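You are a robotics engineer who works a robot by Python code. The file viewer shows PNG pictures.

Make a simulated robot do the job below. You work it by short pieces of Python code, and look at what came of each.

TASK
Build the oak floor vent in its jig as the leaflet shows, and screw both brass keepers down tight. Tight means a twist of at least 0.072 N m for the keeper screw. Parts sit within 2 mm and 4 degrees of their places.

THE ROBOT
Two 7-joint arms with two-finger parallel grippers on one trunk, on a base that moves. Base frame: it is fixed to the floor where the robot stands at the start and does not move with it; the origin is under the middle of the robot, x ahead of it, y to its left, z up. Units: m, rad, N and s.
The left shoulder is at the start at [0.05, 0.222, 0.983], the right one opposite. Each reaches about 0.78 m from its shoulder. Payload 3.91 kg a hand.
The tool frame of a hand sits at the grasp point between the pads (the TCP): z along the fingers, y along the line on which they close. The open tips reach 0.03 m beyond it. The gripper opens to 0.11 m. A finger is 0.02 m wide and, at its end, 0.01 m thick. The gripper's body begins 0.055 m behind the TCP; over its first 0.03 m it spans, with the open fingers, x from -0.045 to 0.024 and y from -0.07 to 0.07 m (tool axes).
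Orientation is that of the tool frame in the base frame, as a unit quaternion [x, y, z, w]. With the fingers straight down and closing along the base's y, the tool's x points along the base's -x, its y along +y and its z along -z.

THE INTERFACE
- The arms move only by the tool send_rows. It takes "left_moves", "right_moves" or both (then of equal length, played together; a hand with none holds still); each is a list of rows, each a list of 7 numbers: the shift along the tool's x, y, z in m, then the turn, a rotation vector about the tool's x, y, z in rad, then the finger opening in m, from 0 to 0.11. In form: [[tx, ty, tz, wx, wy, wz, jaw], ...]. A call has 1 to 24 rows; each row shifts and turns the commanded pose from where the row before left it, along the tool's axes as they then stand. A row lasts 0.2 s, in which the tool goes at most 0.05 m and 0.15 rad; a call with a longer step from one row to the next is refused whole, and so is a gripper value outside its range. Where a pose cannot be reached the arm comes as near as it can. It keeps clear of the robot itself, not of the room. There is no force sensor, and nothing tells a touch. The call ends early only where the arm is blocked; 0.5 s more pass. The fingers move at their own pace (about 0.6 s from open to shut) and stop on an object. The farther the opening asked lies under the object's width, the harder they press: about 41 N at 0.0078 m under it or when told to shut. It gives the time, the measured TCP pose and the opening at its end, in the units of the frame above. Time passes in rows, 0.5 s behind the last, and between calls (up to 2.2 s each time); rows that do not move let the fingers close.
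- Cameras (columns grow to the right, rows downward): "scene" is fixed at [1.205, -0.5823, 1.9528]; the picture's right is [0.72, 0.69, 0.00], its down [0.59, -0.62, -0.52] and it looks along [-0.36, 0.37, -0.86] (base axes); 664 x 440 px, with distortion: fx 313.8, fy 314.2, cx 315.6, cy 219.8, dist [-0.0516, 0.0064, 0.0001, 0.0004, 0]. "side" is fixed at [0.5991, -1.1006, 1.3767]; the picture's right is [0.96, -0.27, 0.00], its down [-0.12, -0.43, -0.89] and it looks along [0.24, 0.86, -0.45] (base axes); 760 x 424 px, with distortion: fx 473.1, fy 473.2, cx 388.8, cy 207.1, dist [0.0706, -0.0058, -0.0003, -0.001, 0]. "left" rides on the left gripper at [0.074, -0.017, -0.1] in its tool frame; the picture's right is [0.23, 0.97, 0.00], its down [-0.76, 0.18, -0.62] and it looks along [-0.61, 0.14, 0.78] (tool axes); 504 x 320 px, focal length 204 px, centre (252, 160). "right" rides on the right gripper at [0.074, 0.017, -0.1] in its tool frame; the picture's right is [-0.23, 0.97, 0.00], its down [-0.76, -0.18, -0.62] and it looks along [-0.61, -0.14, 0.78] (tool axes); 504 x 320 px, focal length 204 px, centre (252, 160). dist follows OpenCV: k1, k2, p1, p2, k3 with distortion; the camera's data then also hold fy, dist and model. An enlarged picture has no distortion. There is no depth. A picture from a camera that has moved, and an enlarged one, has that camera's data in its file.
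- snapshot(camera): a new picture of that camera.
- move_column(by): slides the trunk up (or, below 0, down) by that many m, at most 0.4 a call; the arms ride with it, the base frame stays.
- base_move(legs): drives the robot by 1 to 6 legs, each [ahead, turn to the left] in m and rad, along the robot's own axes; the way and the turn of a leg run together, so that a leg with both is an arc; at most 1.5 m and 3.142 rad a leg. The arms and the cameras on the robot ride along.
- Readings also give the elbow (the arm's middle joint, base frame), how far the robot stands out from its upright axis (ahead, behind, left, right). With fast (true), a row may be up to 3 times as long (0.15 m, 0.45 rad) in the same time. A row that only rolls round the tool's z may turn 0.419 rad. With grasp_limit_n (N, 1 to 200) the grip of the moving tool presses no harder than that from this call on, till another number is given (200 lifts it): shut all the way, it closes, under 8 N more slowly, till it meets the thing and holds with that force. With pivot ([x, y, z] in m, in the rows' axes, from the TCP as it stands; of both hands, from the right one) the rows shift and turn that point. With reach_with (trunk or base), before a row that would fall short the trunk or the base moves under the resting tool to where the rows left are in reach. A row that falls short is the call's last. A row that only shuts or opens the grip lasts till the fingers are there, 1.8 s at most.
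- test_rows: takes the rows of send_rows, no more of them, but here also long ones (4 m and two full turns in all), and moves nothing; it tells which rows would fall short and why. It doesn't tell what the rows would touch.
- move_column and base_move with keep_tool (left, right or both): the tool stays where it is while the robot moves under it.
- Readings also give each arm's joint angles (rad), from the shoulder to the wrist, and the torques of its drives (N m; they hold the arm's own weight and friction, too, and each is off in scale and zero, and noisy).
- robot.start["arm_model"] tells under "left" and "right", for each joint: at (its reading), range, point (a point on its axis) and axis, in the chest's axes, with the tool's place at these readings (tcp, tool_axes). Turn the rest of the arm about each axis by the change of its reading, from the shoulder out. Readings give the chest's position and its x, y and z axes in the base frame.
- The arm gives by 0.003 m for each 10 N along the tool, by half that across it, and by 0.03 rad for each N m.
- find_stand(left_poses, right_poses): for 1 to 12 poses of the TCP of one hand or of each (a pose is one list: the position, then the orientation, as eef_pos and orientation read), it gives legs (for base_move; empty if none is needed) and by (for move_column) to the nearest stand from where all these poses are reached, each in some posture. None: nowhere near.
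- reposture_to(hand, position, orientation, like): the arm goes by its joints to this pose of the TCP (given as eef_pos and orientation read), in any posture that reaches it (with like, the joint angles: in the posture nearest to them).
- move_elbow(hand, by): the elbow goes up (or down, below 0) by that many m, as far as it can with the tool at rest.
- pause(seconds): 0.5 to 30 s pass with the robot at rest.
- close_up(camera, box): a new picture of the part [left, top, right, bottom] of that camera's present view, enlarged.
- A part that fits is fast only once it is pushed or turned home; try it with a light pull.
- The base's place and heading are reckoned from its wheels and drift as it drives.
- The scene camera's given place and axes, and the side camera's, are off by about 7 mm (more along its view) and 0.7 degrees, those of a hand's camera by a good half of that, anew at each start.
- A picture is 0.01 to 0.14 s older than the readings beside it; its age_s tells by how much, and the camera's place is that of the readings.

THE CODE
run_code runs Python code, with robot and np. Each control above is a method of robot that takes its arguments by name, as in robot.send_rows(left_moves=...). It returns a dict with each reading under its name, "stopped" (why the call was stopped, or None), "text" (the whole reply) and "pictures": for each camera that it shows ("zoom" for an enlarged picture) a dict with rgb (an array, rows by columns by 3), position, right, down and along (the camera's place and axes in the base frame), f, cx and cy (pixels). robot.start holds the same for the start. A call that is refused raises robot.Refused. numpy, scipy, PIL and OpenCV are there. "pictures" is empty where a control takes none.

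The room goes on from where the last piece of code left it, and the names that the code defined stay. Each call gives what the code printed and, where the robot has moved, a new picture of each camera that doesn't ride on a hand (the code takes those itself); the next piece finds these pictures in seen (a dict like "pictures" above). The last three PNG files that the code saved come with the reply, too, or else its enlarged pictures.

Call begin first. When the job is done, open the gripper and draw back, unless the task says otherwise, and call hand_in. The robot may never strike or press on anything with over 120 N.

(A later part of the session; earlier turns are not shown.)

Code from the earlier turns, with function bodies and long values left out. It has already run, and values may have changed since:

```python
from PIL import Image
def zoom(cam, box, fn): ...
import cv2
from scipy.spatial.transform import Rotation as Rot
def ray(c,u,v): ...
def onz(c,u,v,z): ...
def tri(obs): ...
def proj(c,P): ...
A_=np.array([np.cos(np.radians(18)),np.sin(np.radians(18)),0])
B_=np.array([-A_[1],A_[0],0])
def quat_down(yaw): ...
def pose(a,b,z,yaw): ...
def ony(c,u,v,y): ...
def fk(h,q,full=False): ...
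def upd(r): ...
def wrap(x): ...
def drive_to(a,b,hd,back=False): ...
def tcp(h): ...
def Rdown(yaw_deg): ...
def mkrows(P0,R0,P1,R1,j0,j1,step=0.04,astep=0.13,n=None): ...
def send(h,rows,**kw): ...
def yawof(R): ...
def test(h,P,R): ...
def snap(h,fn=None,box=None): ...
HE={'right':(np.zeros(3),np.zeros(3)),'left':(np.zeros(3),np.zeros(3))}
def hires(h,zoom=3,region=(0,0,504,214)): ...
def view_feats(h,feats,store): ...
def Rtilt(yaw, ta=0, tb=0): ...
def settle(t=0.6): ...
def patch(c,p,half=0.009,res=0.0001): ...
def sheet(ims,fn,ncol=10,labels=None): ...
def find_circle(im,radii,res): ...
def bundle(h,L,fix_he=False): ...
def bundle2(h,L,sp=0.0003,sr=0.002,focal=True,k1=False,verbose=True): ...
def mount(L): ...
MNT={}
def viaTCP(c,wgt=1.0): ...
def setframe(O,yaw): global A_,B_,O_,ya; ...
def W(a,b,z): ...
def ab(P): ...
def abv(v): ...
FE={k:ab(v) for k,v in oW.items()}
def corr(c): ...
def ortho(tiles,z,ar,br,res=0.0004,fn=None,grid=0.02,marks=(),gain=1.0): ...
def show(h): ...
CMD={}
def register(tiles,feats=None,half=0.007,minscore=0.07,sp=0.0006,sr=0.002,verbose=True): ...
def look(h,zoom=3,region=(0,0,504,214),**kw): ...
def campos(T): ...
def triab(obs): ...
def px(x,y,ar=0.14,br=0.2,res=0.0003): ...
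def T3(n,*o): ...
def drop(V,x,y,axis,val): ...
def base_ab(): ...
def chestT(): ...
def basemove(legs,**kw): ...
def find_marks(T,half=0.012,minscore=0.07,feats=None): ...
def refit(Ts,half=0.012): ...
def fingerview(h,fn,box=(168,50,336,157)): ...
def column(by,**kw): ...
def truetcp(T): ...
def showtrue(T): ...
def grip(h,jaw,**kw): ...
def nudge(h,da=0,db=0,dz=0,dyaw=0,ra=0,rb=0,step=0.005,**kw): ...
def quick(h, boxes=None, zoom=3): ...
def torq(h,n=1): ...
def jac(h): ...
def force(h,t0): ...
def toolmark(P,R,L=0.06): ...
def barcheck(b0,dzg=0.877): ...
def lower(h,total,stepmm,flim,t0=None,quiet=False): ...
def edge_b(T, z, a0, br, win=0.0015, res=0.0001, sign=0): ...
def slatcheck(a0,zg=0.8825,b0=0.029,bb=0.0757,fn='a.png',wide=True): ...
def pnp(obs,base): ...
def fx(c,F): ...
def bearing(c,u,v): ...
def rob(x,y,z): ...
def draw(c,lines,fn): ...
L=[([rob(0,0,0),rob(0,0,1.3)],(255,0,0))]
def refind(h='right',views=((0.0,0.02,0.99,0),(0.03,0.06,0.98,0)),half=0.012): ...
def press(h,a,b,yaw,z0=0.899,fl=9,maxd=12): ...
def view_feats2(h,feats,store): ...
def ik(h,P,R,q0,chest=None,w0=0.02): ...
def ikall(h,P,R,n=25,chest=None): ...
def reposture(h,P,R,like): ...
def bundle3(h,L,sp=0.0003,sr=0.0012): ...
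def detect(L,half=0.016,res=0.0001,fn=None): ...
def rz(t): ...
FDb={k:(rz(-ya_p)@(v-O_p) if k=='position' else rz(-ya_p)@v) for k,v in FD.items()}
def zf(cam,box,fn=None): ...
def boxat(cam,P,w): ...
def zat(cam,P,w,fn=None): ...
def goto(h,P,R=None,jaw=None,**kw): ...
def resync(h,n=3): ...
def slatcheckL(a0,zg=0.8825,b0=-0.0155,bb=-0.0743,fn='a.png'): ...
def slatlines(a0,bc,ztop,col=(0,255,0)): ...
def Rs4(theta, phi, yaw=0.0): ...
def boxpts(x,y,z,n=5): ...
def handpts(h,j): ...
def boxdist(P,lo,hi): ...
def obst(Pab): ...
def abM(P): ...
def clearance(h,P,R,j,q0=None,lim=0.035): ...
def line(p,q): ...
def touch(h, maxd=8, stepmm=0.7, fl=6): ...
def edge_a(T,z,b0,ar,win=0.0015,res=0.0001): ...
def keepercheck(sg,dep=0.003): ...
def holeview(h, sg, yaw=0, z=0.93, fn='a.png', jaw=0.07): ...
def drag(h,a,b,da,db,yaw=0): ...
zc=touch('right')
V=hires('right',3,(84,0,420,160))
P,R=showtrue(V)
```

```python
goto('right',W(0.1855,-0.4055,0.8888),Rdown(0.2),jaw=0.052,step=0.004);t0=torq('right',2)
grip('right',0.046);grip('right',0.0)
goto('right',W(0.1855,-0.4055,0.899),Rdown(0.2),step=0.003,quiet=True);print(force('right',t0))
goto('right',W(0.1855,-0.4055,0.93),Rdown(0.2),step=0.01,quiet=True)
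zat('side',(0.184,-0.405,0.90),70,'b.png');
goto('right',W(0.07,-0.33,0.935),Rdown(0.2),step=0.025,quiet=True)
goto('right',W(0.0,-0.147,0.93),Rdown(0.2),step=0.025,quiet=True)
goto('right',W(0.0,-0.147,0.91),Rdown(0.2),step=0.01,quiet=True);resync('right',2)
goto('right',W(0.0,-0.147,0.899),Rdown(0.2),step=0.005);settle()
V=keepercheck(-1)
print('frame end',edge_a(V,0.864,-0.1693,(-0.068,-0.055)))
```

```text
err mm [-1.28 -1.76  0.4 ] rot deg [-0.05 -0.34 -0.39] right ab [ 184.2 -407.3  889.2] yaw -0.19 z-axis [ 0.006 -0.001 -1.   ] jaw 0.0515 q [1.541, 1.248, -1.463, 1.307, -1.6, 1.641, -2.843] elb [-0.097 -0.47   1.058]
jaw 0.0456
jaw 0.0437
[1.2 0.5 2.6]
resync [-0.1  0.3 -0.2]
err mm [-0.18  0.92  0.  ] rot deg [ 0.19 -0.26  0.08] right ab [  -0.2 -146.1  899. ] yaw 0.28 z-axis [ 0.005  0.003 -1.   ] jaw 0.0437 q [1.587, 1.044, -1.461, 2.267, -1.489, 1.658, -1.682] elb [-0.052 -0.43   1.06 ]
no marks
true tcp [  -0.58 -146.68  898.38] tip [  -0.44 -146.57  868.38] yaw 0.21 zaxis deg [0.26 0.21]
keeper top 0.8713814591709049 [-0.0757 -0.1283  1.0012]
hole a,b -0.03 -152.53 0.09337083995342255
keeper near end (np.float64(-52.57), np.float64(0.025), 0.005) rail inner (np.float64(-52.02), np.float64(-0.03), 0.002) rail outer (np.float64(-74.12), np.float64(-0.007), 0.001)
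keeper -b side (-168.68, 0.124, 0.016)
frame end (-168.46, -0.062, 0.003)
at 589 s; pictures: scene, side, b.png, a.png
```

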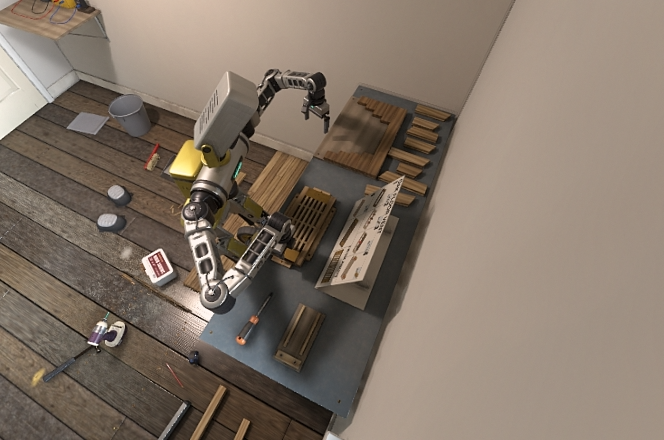

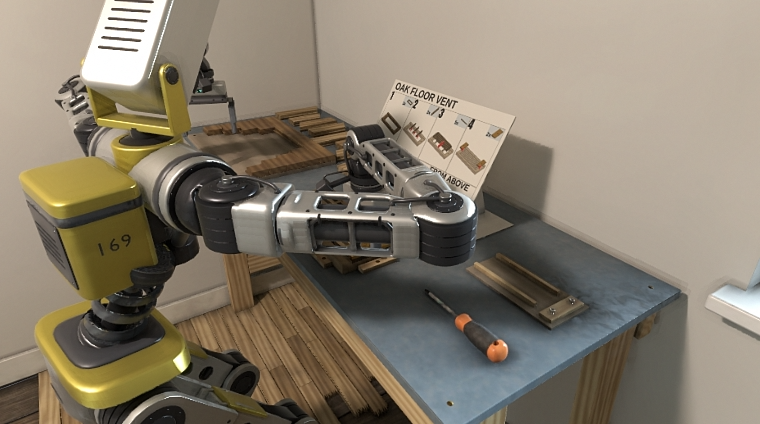

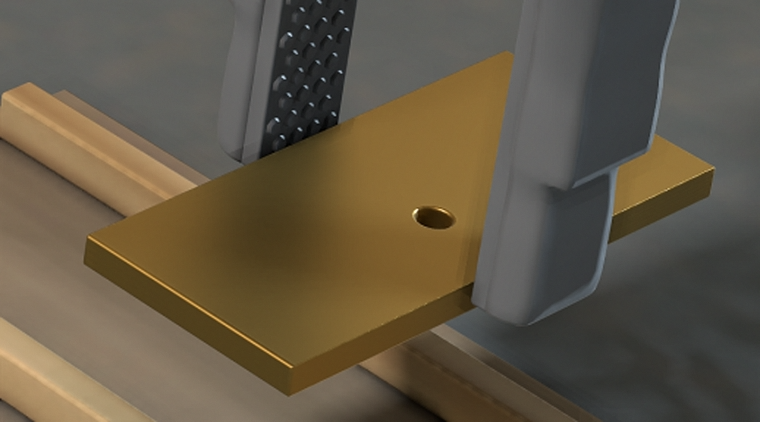

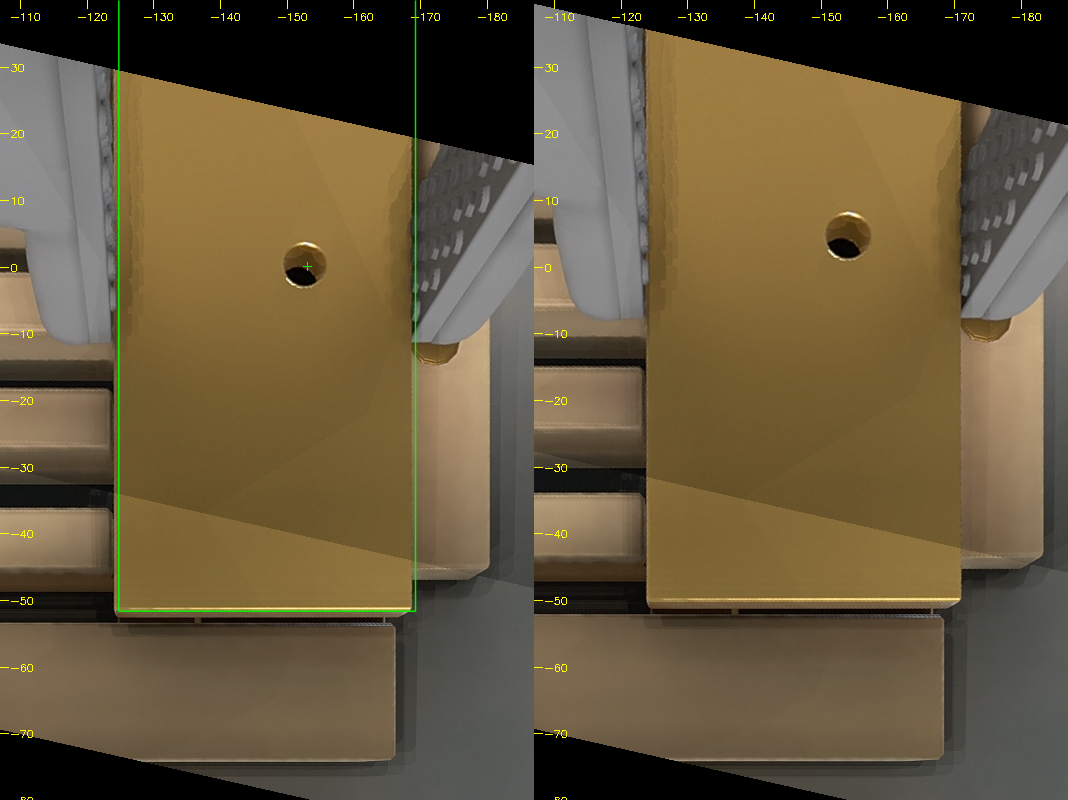

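```python
ok=lower('right',5,1,3);print(ok)
if not ok: nudge('right',dz=1.3,quiet=True)
settle();V=keepercheck(-1)
print('frame end',edge_a(V,0.864,-0.1690,(-0.068,-0.055)))
```

```text
cmd z 897.5 meas [  -0.7 -146.   897.7] F [ 0.1 -0.1 -0.1]
cmd z 896.5 meas [   1.5 -147.3  895.9] F [ 0.3  0.3 -0.8]
cmd z 895.5 meas [   0.1 -146.4  896.3] F [ 0.2  0.  -0.4]
cmd z 894.5 meas [   0.6 -145.7  894.9] F [ 0.5  2.  -1. ]
cmd z 894.0 meas [   0.6 -145.7  894.9] F [0.  2.  0.1]
True
no marks
true tcp [   0.38 -145.88  894.29] tip [   0.51 -145.81  864.29] yaw 0.19 zaxis deg [0.25 0.14]
keeper top 0.8672881068602227 [-0.0748 -0.1274  0.9971]
hole a,b 0.94 -151.74 0.09515190124511719
keeper near end (np.float64(-51.61), np.float64(0.018), 0.003) rail inner (np.float64(-51.7), np.float64(-0.032), 0.002) rail outer (np.float64(-73.82), np.float64(-0.022), 0.001)
keeper -b side (-167.98, 0.072, 0.006)
frame end (-167.71, -0.017, 0.0)
at 593 s; pictures: scene, side, a.png
```

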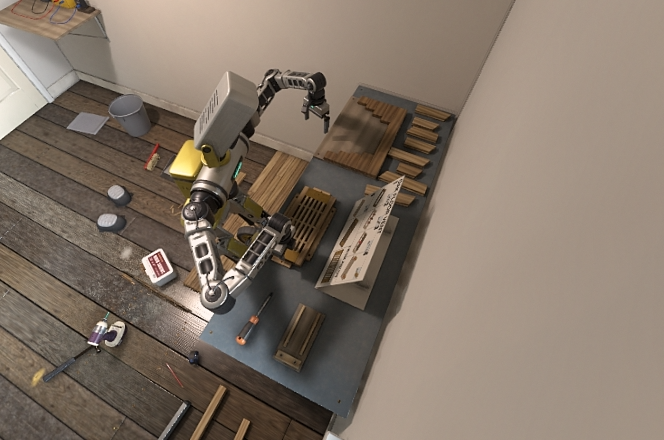

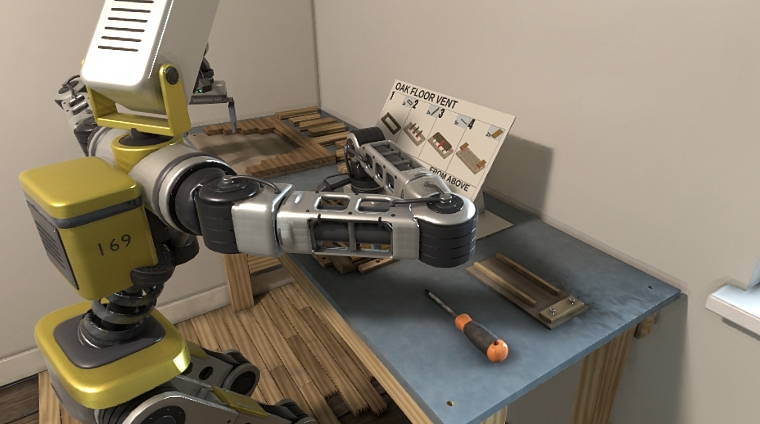

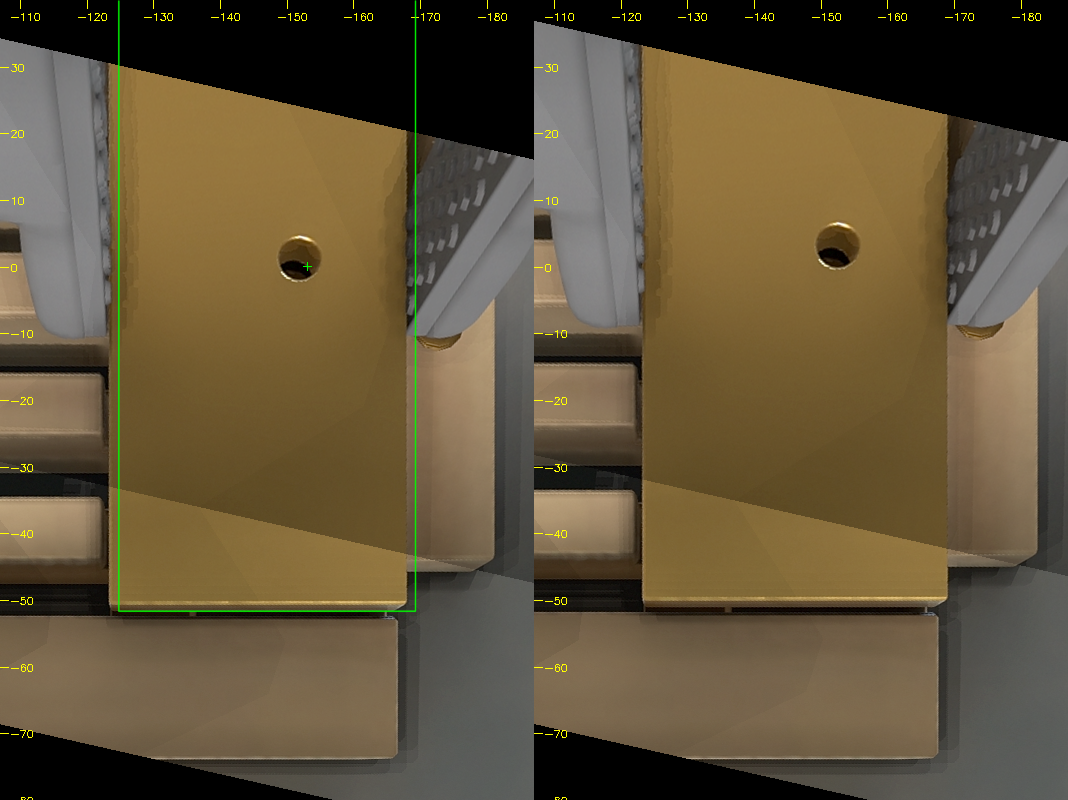

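```python
nudge('right',-0.7,0,0.2,quiet=True);settle();V=keepercheck(-1)
print('frame end',edge_a(V,0.864,-0.1690,(-0.068,-0.055)))
```

```text
no marks
true tcp [  -1.01 -147.72  894.75] tip [  -0.86 -147.66  864.75] yaw 0.22 zaxis deg [0.29 0.12]
keeper top 0.8677481487963163 [-0.0762 -0.1292  0.9975]
hole a,b 0.13 -153.77 0.10344240069389343
keeper near end (np.float64(-52.89), np.float64(0.006), 0.001) rail inner (np.float64(-52.25), np.float64(0.002), 0.002) rail outer (np.float64(-74.57), np.float64(0.015), 0.001)
keeper -b side (-169.79, 0.182, 0.015)
frame end (-169.29, -0.033, 0.002)
at 594 s; pictures: scene, side, a.png
```

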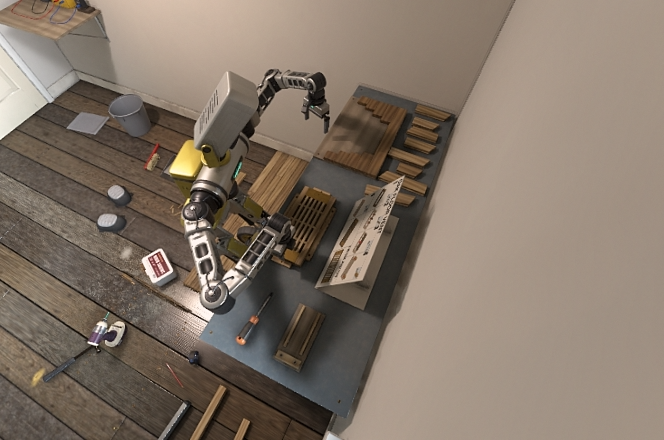

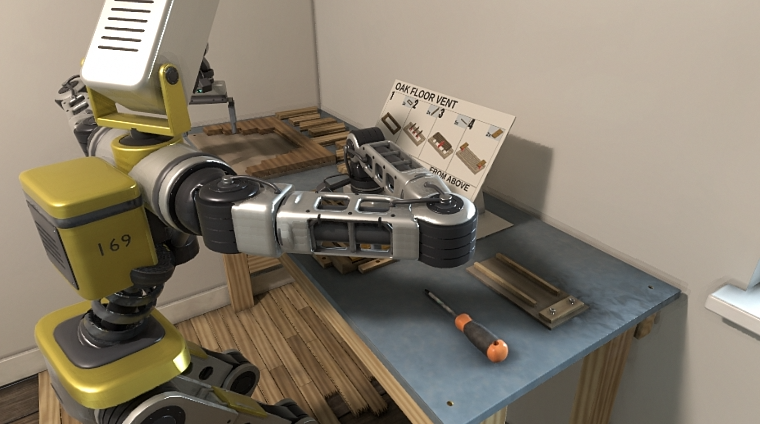

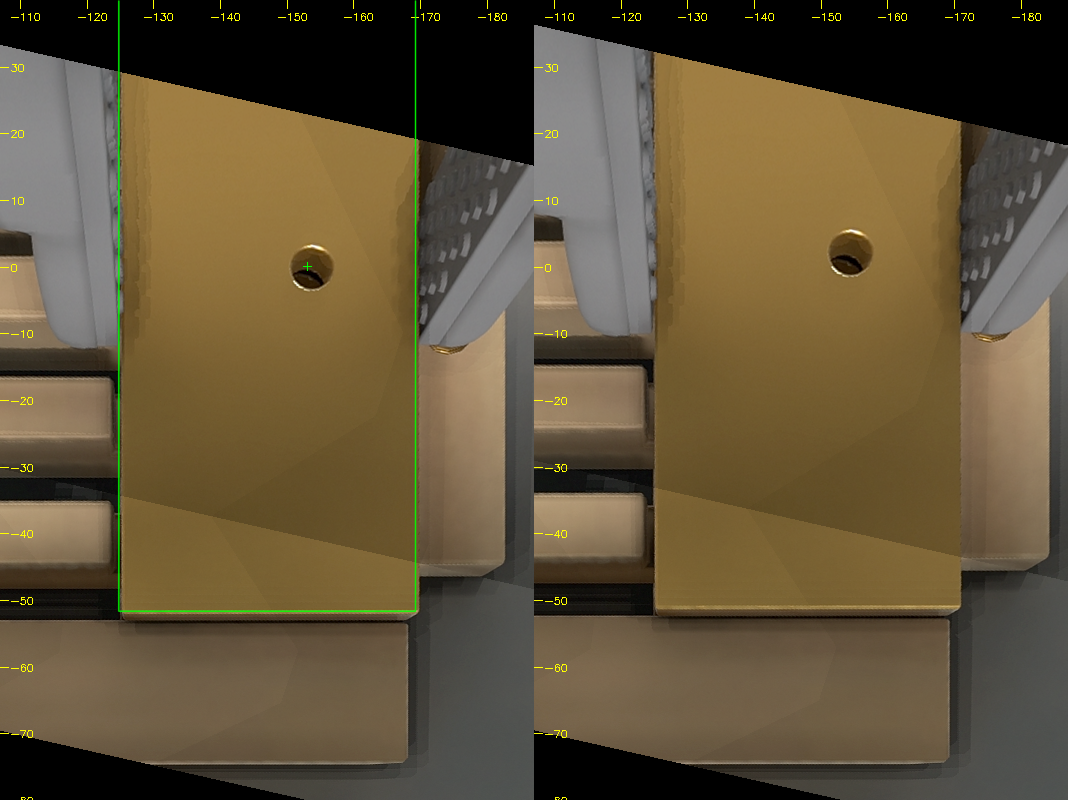

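```python
nudge('right',0,0.25,-0.3,quiet=True)
grip('right',0.049)
nudge('right',dz=25,step=0.01,quiet=True)
c=holeview('right',-1)
V=hires('right',3,(84,0,420,107))
ortho(V,0.864,(-0.02,0.09),(-0.2,-0.1),0.00015,'b.png',gain=1.3,grid=0.01);
```

```text
jaw 0.0486
[-0.0138 -0.1547  1.0315]
at 598 s; pictures: scene, side, a.png, b.png
```

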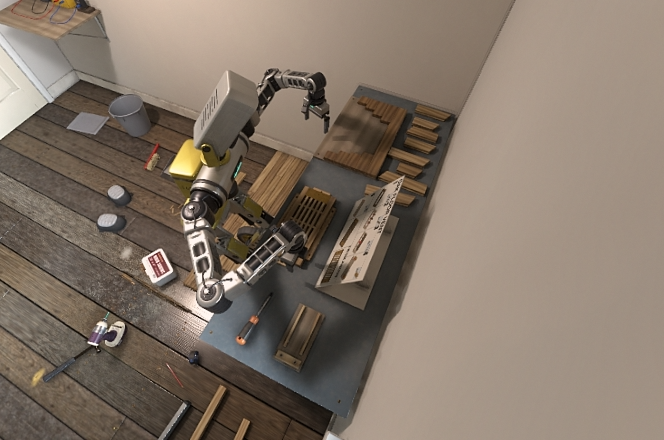

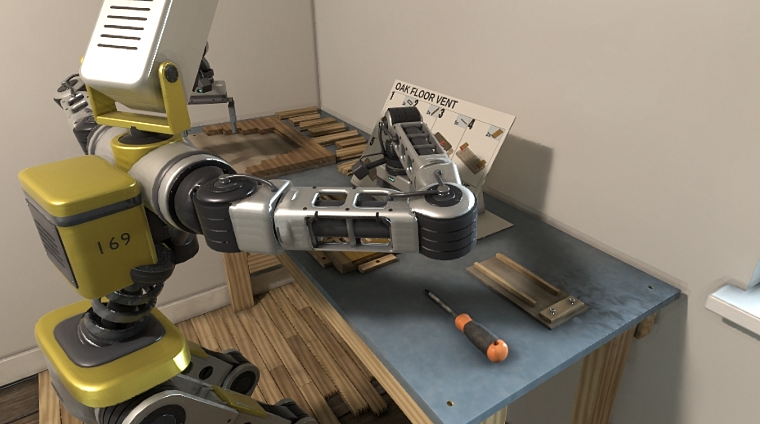

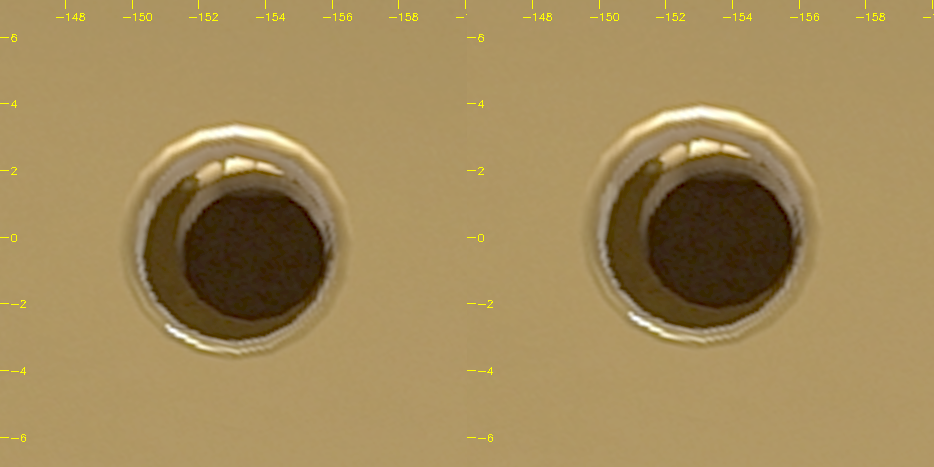

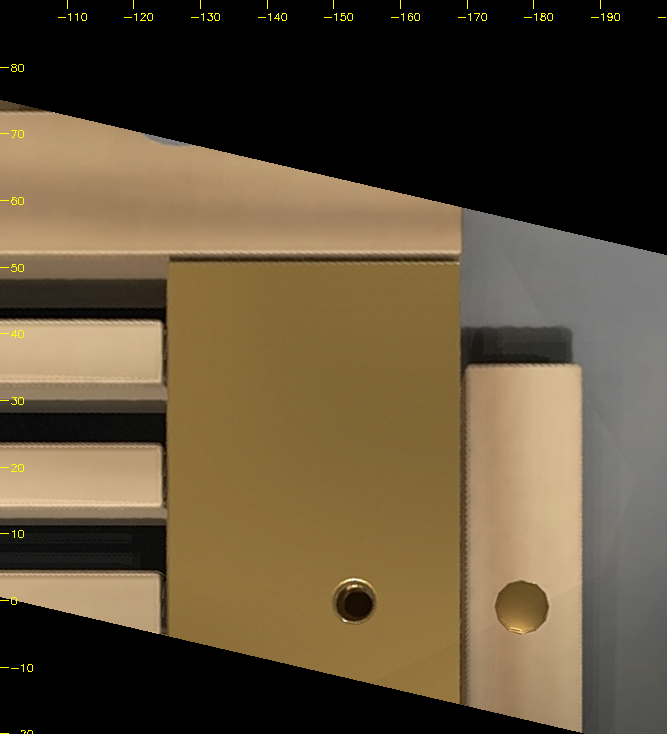

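```python
drag('right',0,-0.139,0,-1.5)
c=holeview('right',-1)
goto('right',W(0.08,-0.33,0.94),Rdown(-20),jaw=0.03,quiet=True)
goto('right',W(0.158,-0.474,0.93),Rdown(-45),quiet=True)
goto('right',W(0.158,-0.474,0.905),Rdown(-45),step=0.01);settle()
def spot(h,P,fn=None,zoom=6):
    c0=corr(snap(h));u,v=proj(c0,P)[0];w,hh=504/zoom,320/zoom;x=np.clip(u-w/2,0,504-w);y=np.clip(v-hh/2,0,320-hh)
    return snap(h,fn,box=[x,y,x+w,y+hh])
s1=spot('right',W(0.158,-0.474,0.857),'b.png')
```

```text
[[895.1, 893.9, 0.8], [894.4, 893.1, 2.5], [893.7, 893.1, 3.0], [893.0, 893.1, 2.4], [892.3, 893.1, 5.7]]
contact 0.8943181818181816 [-0.0006 -0.1389  0.8931]
moved [-0.03   -0.0954  0.    ]
[-0.0118 -0.154   1.0322]
err mm [-0.6  -1.25 -0.2 ] rot deg [-0.04  0.16  0.01] right ab [ 157.4 -475.2  904.8] yaw -44.99 z-axis [-0.003 -0.001 -1.   ] jaw 0.0301 q [1.503, 1.365, -1.344, 1.26, -1.635, 1.721, -2.234] elb [-0.125 -0.487  1.052]
at 611 s; pictures: scene, side, a.png, b.png
```

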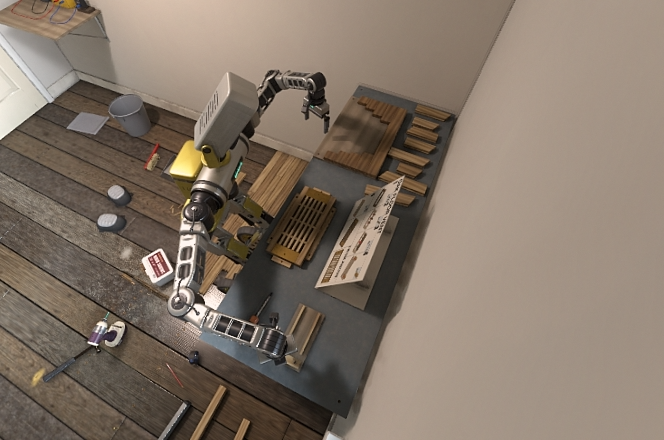

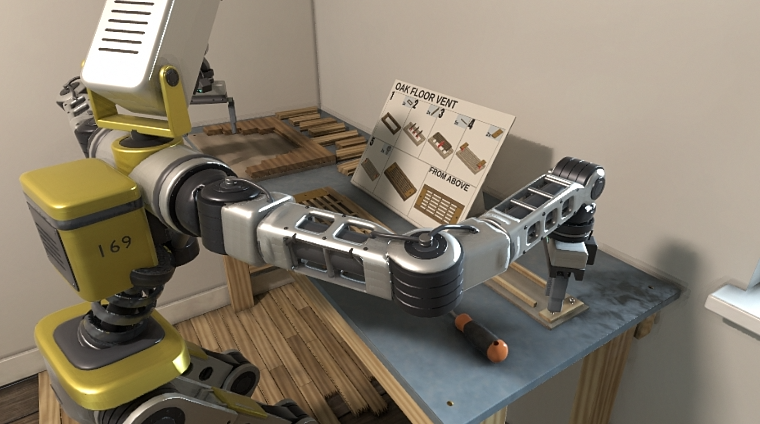

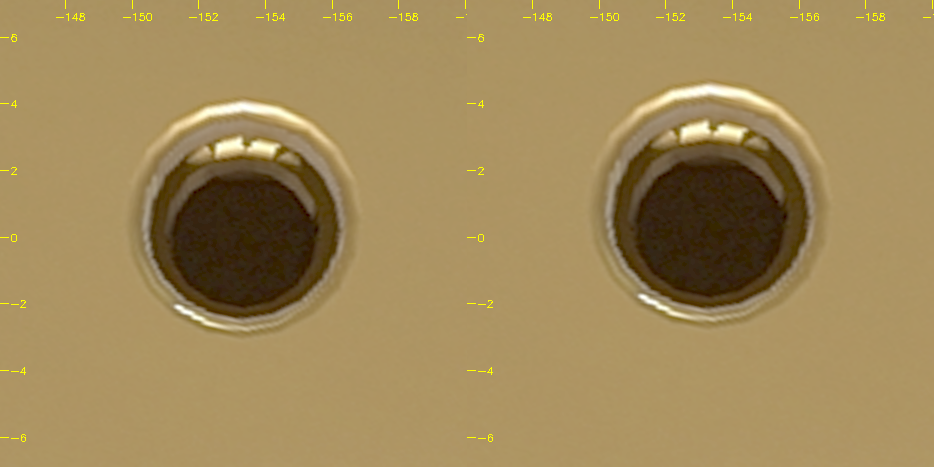

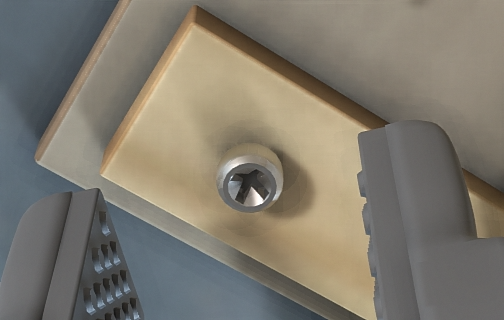

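```python
SV=[s1]
for yaw in(-135,-225,-315):
    goto('right',W(0.158,-0.474,0.905),Rdown(yaw),quiet=True);settle();SV.append(spot('right',W(0.158,-0.474,0.857)))
o=[ortho(c,0.8585,(0.148,0.168),(-0.484,-0.464),0.00006,'ret',gain=1.0,grid=0.004) for c in SV]
Image.fromarray(np.hstack(o)).save('a.png')
for c in SV:print(campos(c))
goto('right',W(0.158,-0.474,0.905),Rdown(-200),quiet=True)
goto('right',W(0.158,-0.474,0.905),Rdown(-90),quiet=True)
c=zat('side',(0.16,-0.473,0.856),40,'b.png')
```

```text
[ 0.118  -0.4085  1.0083]
[ 0.2238 -0.4355  1.0072]
[ 0.1959 -0.5411  1.0073]
[ 0.0899 -0.5154  1.0075]
at 629 s; pictures: scene, side, a.png, b.png
```

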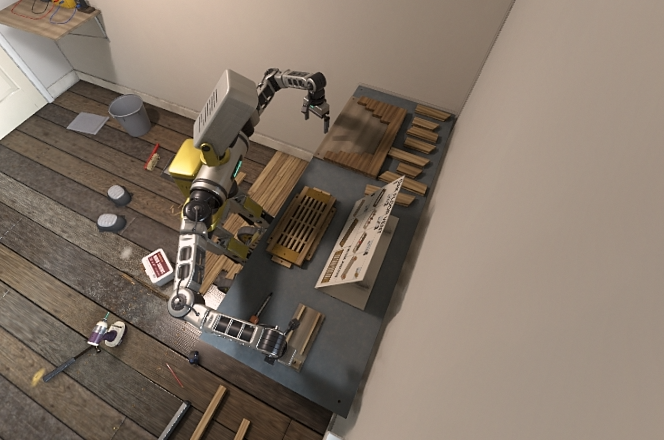

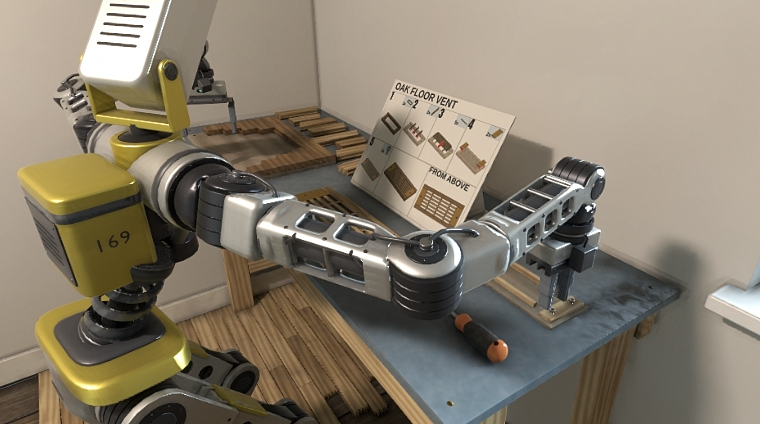

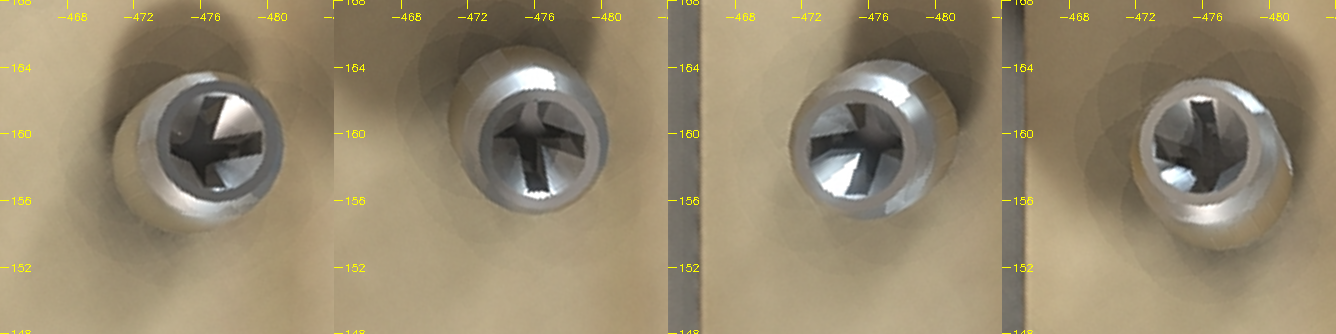

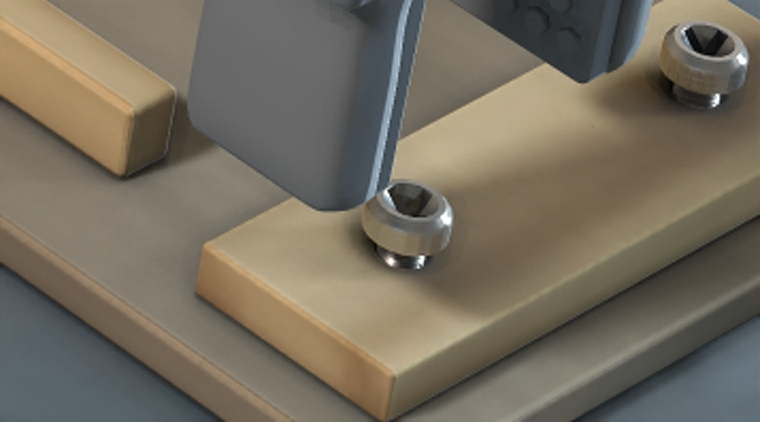

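```python
def toolcam(c):
    # the picture's camera expressed in the tool frame
    h=c['hand'];mp,mR=MNT[h];dp,dr=HE[h];R2=mR@Rot.from_rotvec(dr).as_matrix()
    return dict(rgb=c['rgb'],f=c['f'],cx=c['cx'],cy=c['cy'],position=mp+mR@dp,right=R2[:,0],down=R2[:,1],along=R2[:,2])
def toolortho(c,zt,half=0.012,res=0.00005,ctr=(0,0),grid=0.002,gain=1.0):
    # plane z=zt of the tool; picture: tool +x down, tool +y to the left
    tc=toolcam(c);xs=ctr[0]+np.arange(-half,half,res);ys=ctr[1]+np.arange(half,-half,-res);Y,X=np.meshgrid(ys,xs)
    uv=proj(tc,np.stack([X.ravel(),Y.ravel(),np.full(X.size,zt)],1)).reshape(X.shape+(2,)).astype(np.float32)
    im=cv2.remap(np.ascontiguousarray(c['rgb']),uv[...,0]-0.5,uv[...,1]-0.5,cv2.INTER_CUBIC);o=(255*(im/255.)**(1/gain)).astype(np.uint8)
    for t in np.arange(np.ceil(-half/grid)*grid,half,grid):
        k=int(round((t+half)/res));cv2.line(o,(0,k),(6,k),(255,255,0),1);cv2.putText(o,'%g'%round((ctr[0]+t)*1000,1),(8,k+4),0,0.35,(255,255,0),1)
        cv2.line(o,(k,0),(k,6),(255,255,0),1);cv2.putText(o,'%g'%round((ctr[1]-t)*1000,1),(k-6,18),0,0.35,(255,255,0),1)
    cv2.drawMarker(o,(int(round((half+ctr[1])/res)),int(round((half-ctr[0])/res))),(0,255,0),cv2.MARKER_CROSS,15,1)
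    return im,o
def tshot(h,zt,zoom=6):
    c0=snap(h);u,v=proj(toolcam(c0),np.array([0,0,zt]))[0];w,hh=504/zoom,320/zoom
    return snap(h,box=[u-w/2,v-hh/2,u+w/2,v+hh/2])
def headoff(h,zt,fn='a.png'):
    c=tshot(h,zt);im,o=toolortho(c,zt,0.01,0.00005)
    x,y,s=find_circle(im,[0.0029,0.0036],0.00005);off=np.array([y*0.00005-0.01,0.01-x*0.00005])
    cv2.circle(o,(int(x*16),int(y*16)),int(0.0036/0.00005*16),(255,0,0),1,cv2.LINE_AA,4)
    if fn:Image.fromarray(o).save(fn)
    print('head offset in tool x,y mm',(off*1000).round(2),round(s,3));return off,o
goto('right',W(0.1593,-0.476,0.895),Rdown(-45),jaw=0.016,step=0.005,quiet=True);resync('right',5)
goto('right',W(0.1593,-0.476,0.8848),Rdown(-45),step=0.003);settle()
c=snap('right');P,R=showtrue(c)
off,o=headoff('right',(P[2]+0.8848)/2-0.8594)
zat('side',(0.16,-0.473,0.856),50,'b.png');
```

```text
resync [-0.9 -0.9 -0.2]
err mm [-0.3  -0.17 -0.9 ] rot deg [ 0.1  -0.06 -0.21] right ab [ 159.  -476.2  883.9] yaw -45.21 z-axis [ 0.001  0.002 -1.   ] jaw 0.0161 q [1.248, 1.354, -1.117, 1.253, -1.676, 1.681, -2.241] elb [-0.129 -0.489  1.045]
true tcp [ 158.75 -476.75  884.73] tip [ 158.77 -476.69  854.73] yaw -45.23 zaxis deg [0.05 0.12]
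head offset in tool x,y mm [-0.31  0.56] 0.09
at 632 s; pictures: scene, side, a.png, b.png
```

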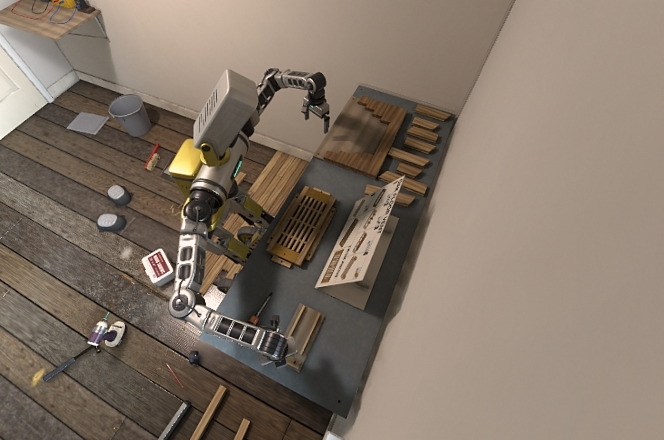

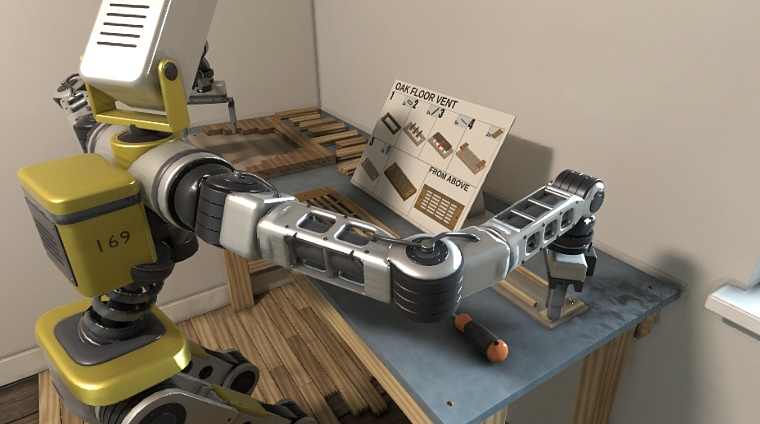

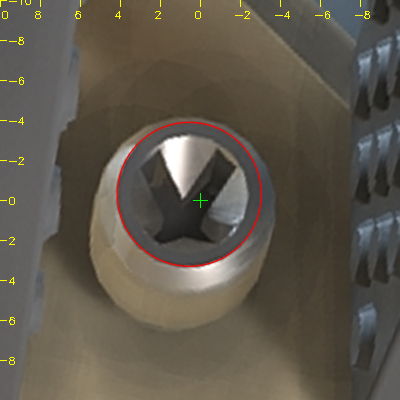

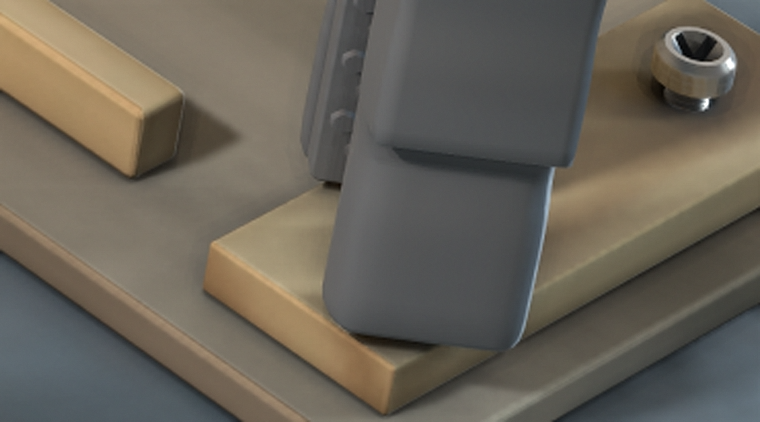

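```python
def tnudge(h,dx=0,dy=0,dz=0,**kw):
    P,R=CMD[h];return goto(h,P+R@np.array([dx,dy,dz])/1000,R,step=0.005,check=False,quiet=True,**kw)
tnudge('right',-0.3,0.15,0)
grip('right',0.011,grasp_limit_n=20);grip('right',0.0);t0=torq('right',2)
nudge('right',dz=4,step=0.002,quiet=True);print(force('right',t0))
nudge('right',dz=26,step=0.006,quiet=True);print(force('right',t0))
goto('right',W(0.14,-0.44,0.925),Rdown(28),step=0.02);settle()
off,o=headoff('right',0.0253)
P,R=tcp('right');c=zat('side',ab(P+R[:,2]*0.033),40)
L=[([P+R@np.array([0,-0.006,z]),P+R@np.array([0,0.006,z])],(0,255,0)) for z in(0.03,0.035,0.04,0.045)]
draw(c,L,'b.png')
```

```text
jaw 0.0111
jaw 0.0079
[1.1 0.1 0.1]
[-0.2  1.5  0.3]
Traceback (most recent call last):
  File "code113", line 7, in <module>
    goto('right',W(0.14,-0.44,0.925),Rdown(28),step=0.02);settle()
    ~~~~^^^^^^^^^^^^^^^^^^^^^^^^^^^^^^^^^^^^^^^^^^^^^^^^^
  File "code72", line 5, in goto
    r=_goto1(h,P,R,jaw,**kw);ERR[h].append(tcp(h)[0]-CMD[h][0]);return r
  File "code22", line 9, in goto
    if 'every row' not in t: raise RuntimeError(t)
                             ^^^^^^^^^^^^^^^^^^^^^
RuntimeError: right hand would fall short: row 8, 9, 10 (row 8: joint 7 at its end (1 is at the shoulder); short by 0.002 m and 0.14 rad; another posture of the arm reaches the last pose; with reach_with the robot looks for a place from which the rows are in reach)
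at 637 s; pictures: scene, side
```

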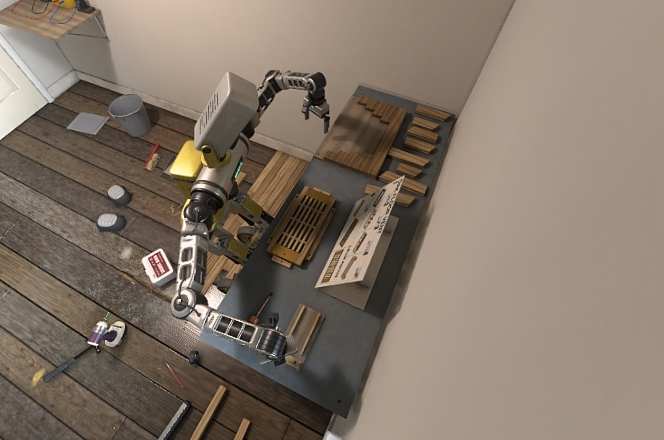

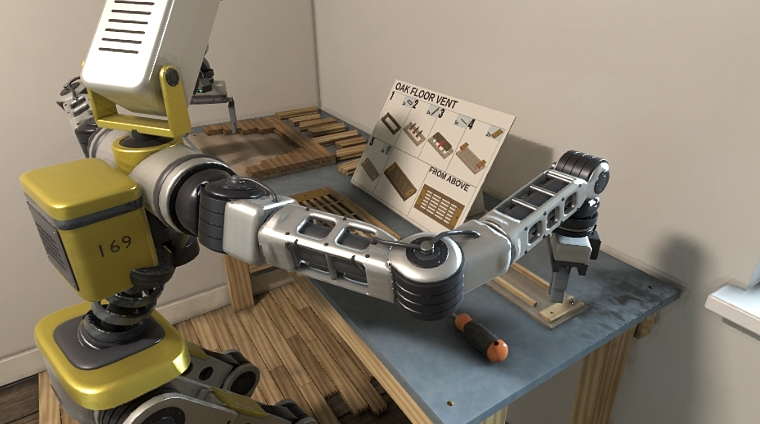

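```python
import inspect
show('right')
```

```text
right ab [ 159.  -477.   914.6] yaw -45.21 z-axis [ 0.001  0.002 -1.   ] jaw 0.0079 q [1.34, 1.339, -1.089, 1.236, -1.705, 1.794, -2.25] elb [-0.124 -0.49   1.045]
at 637 s; pictures: none, as the robot has not moved
```

```python
P=ab(tcp('right')[0]);print(P)
c=zat('side',(P[0],P[1],P[2]-0.035),130,'a.png')
c2=zat('scene',(P[0],P[1],P[2]-0.035),110,'b.png')
off,o=headoff('right',0.0253,'c.png')
```

```text
[ 0.159  -0.477   0.9146]
head offset in tool x,y mm [-0.25  0.13] 0.054
at 637 s; pictures: a.png, b.png, c.png
```

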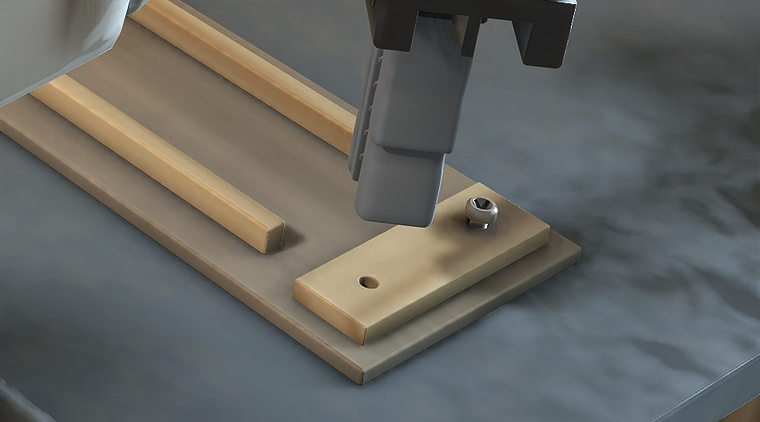

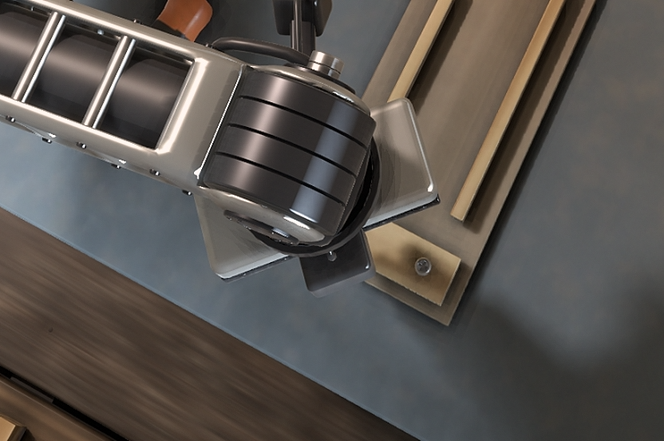

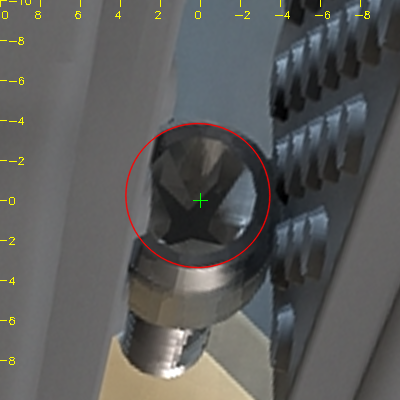

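```python
iR=np.array(FE['insR']);print(iR)
goto('right',W(0.159,-0.476,0.94),Rdown(-45),quiet=True)
goto('right',W(iR[0],iR[1],0.94),Rdown(-20),quiet=True)
sp=ab(FDb['position']) if False else FDb['position'];print(sp)
d=np.array([iR[0],iR[1]])-sp[:2];print(np.degrees(np.arctan2(d[1],d[0])))
goto('right',W(iR[0],iR[1],0.925),Rdown(45),quiet=True);settle();show('right')
P=ab(tcp('right')[0])
c=zat('side',(P[0],P[1],P[2]-0.035),125,'a.png')
```

```text
[ 0.0001 -0.153   0.8585]
[-0.4223 -0.853   1.3799]
58.89309199857565
right ab [  -0.6 -153.1  925.1] yaw 44.82 z-axis [ 0.001 -0.006 -1.   ] jaw 0.0079 q [1.429, 1.021, -1.18, 2.253, -1.457, 1.831, -2.459] elb [-0.049 -0.426  1.038]
at 642 s; pictures: scene, side, a.png
```

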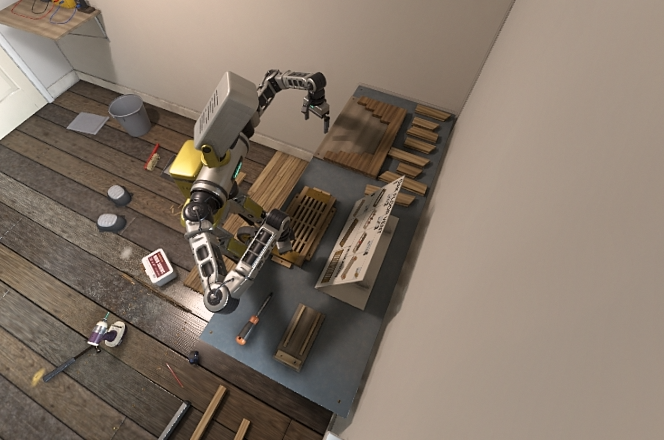

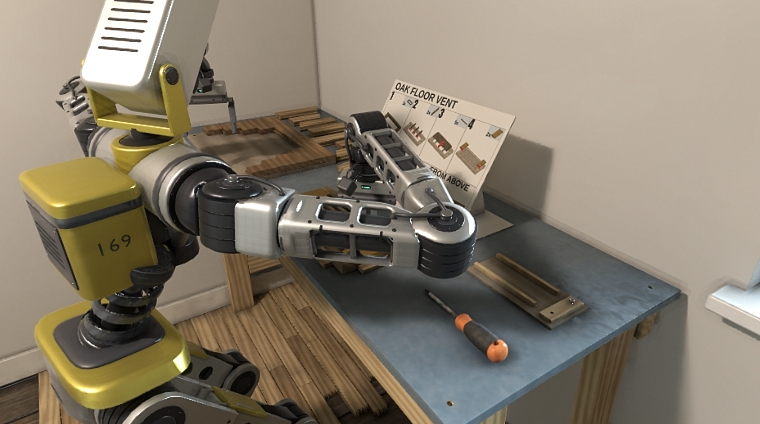

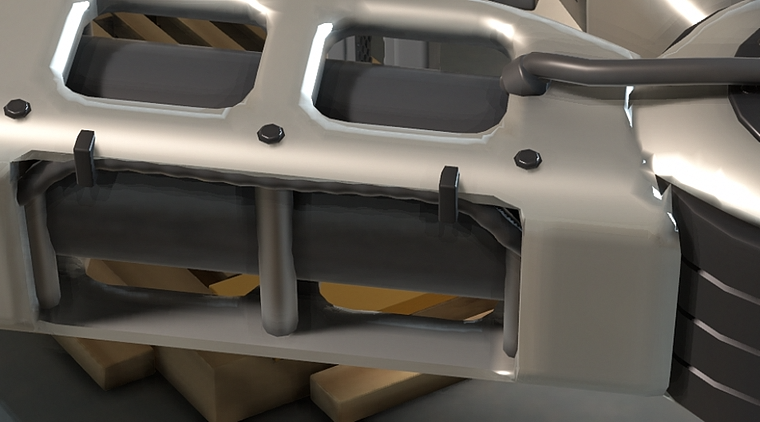

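```python
show('left')
```

```text
left ab [-138.3  419.6 1002.1] yaw 69.96 z-axis [ 0.001 -0.002 -1.   ] jaw 0.1097 q [1.66, 1.435, -1.176, 2.009, -1.34, 1.995, -1.529] elb [-0.386  0.505  1.071]
at 642 s; pictures: none, as the robot has not moved
```

```python
def obspose(tgt,az,dist,tilt,zt,roll=0):
    # left hand looks at tgt (a,b) from azimuth az (deg, bench), fingers tilted toward it
    u=np.array([np.cos(np.radians(az)),np.sin(np.radians(az))])
    yaw=az-180
    R=Rot.from_rotvec(np.radians(tilt)*(u[0]*B_-u[1]*A_)).as_matrix()@Rdown(yaw)
    P=W(tgt[0]+u[0]*dist,tgt[1]+u[1]*dist,zt);return P,R
for az,tilt in[(135,30),(120,30),(150,35),(90,30)]:
    P,R=obspose(iR,az,0.16,tilt,0.915);print(az,tilt,ab(P),abv(R[:,2]).round(2),'cam',ab(P+R@MNT['left'][0]))
    ikall('left',P,R,12)
```

```text
135 30 [-0.113  -0.0399  0.915 ] [ 0.35 -0.35 -0.87] cam [-0.2061  0.0288  0.9658]
[ 0.96 -0.02 -1.11  2.34  0.85 -2.    0.83] elbow [-0.128  0.239  0.891]
[ 1.78  0.17 -1.6   2.34  1.23 -1.24  1.26] elbow [-0.1    0.302  1.117]
[ 1.89  0.16 -1.67  2.34  1.25 -1.13  1.3 ] elbow [-0.107  0.298  1.147]
[ 2.61 -0.06 -2.07  2.34 -1.81  0.38 -1.54] elbow [-0.212  0.206  1.304]
120 30 [-0.0799 -0.0145  0.915 ] [ 0.25 -0.43 -0.87] cam [-0.152   0.076   0.9658]
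[ 0.8   0.02 -0.87  2.27  0.91 -2.    0.3 ] elbow [-0.157  0.248  0.856]
[ 1.46  0.35 -1.38  2.27 -1.86  1.33 -2.5 ] elbow [-0.117  0.351  1.026]
[ 2.17  0.28 -1.96  2.27 -1.63  0.65 -2.36] elbow [-0.151  0.324  1.211]
[ 2.31  0.21 -2.07  2.27  1.57 -0.49  0.8 ] elbow [-0.167  0.301  1.246]
[ 2.67 -0.06 -2.33  2.27 -0.44  0.05  2.99] elbow [-0.224  0.209  1.312]
150 35 [-0.1385 -0.073   0.915 ] [ 0.5  -0.29 -0.82] cam [-0.2496 -0.0288  0.9557]
[ 2.32 -0.15 -1.77  2.34 -1.91  0.98 -1.16] elbow [-0.151  0.192  1.251]
[ 2.55 -0.21 -1.84  2.34  1.26 -0.75  2.08] elbow [-0.196  0.165  1.29 ]
90 30 [0.0001 0.007  0.915 ] [-0.   -0.5  -0.87] cam [-0.0171  0.1214  0.9658]
[ 1.22  0.29 -1.09  1.83  1.51 -1.52 -0.37] elbow [-0.123  0.335  0.963]
[ 1.3   0.33 -1.19  1.83  1.58 -1.43 -0.37] elbow [-0.122  0.346  0.986]
[ 1.68  0.39 -1.61  1.83 -1.26  1.06  2.71] elbow [-0.124  0.363  1.084]
[ 2.08  0.29 -2.07  1.83 -0.79  0.72  2.44] elbow [-0.139  0.33   1.187]
[ 2.08  0.28 -2.07  1.83 -0.78  0.71  2.44] elbow [-0.14   0.329  1.189]
[ 2.45 -0.05 -2.52  1.83 -2.85 -0.58 -1.54] elbow [-0.173  0.227  1.273]
at 642 s; pictures: none, as the robot has not moved
```

```python
P,R=obspose(iR,120,0.17,30,0.915)
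goto('left',W(-0.14,0.25,1.0),Rdown(10),jaw=0.11,quiet=True);show('left')
goto('left',P+np.array([0,0,0.06])+(-0.02*A_+0.035*B_),R,quiet=True);show('left')
goto('left',P,R,quiet=True);show('left')
goto('right',W(iR[0],iR[1],0.925),Rdown(-60),quiet=True);settle();show('right')
c=snap('left','a.png')
cz=spot('left',W(iR[0],iR[1],0.882),'b.png')
```

```text
left ab [-138.7  250.1 1002.9] yaw 10.21 z-axis [ 0.  0. -1.] jaw 0.1097 q [1.752, 1.047, -1.192, 2.295, -1.133, 1.899, -1.861] elb [-0.276  0.483  1.091]
left ab [-105.4   29.1  973.7] yaw -60.43 z-axis [ 0.252 -0.429 -0.867] jaw 0.1097 q [1.566, 0.503, -1.225, 2.384, -1.628, 1.384, -2.522] elb [-0.141  0.39   1.066]
left ab [-83.5  -6.1 916. ] yaw -60.15 z-axis [ 0.253 -0.429 -0.867] jaw 0.1097 q [1.454, 0.386, -1.401, 2.302, -1.88, 1.316, -2.501] elb [-0.123  0.362  1.032]
right ab [  -0.3 -151.9  926.4] yaw -60.00 z-axis [ 0.    -0.003 -1.   ] jaw 0.0079 q [1.407, 1.021, -1.171, 2.253, -1.473, 1.826, -0.634] elb [-0.049 -0.426  1.039]
at 653 s; pictures: scene, side, a.png, b.png
```

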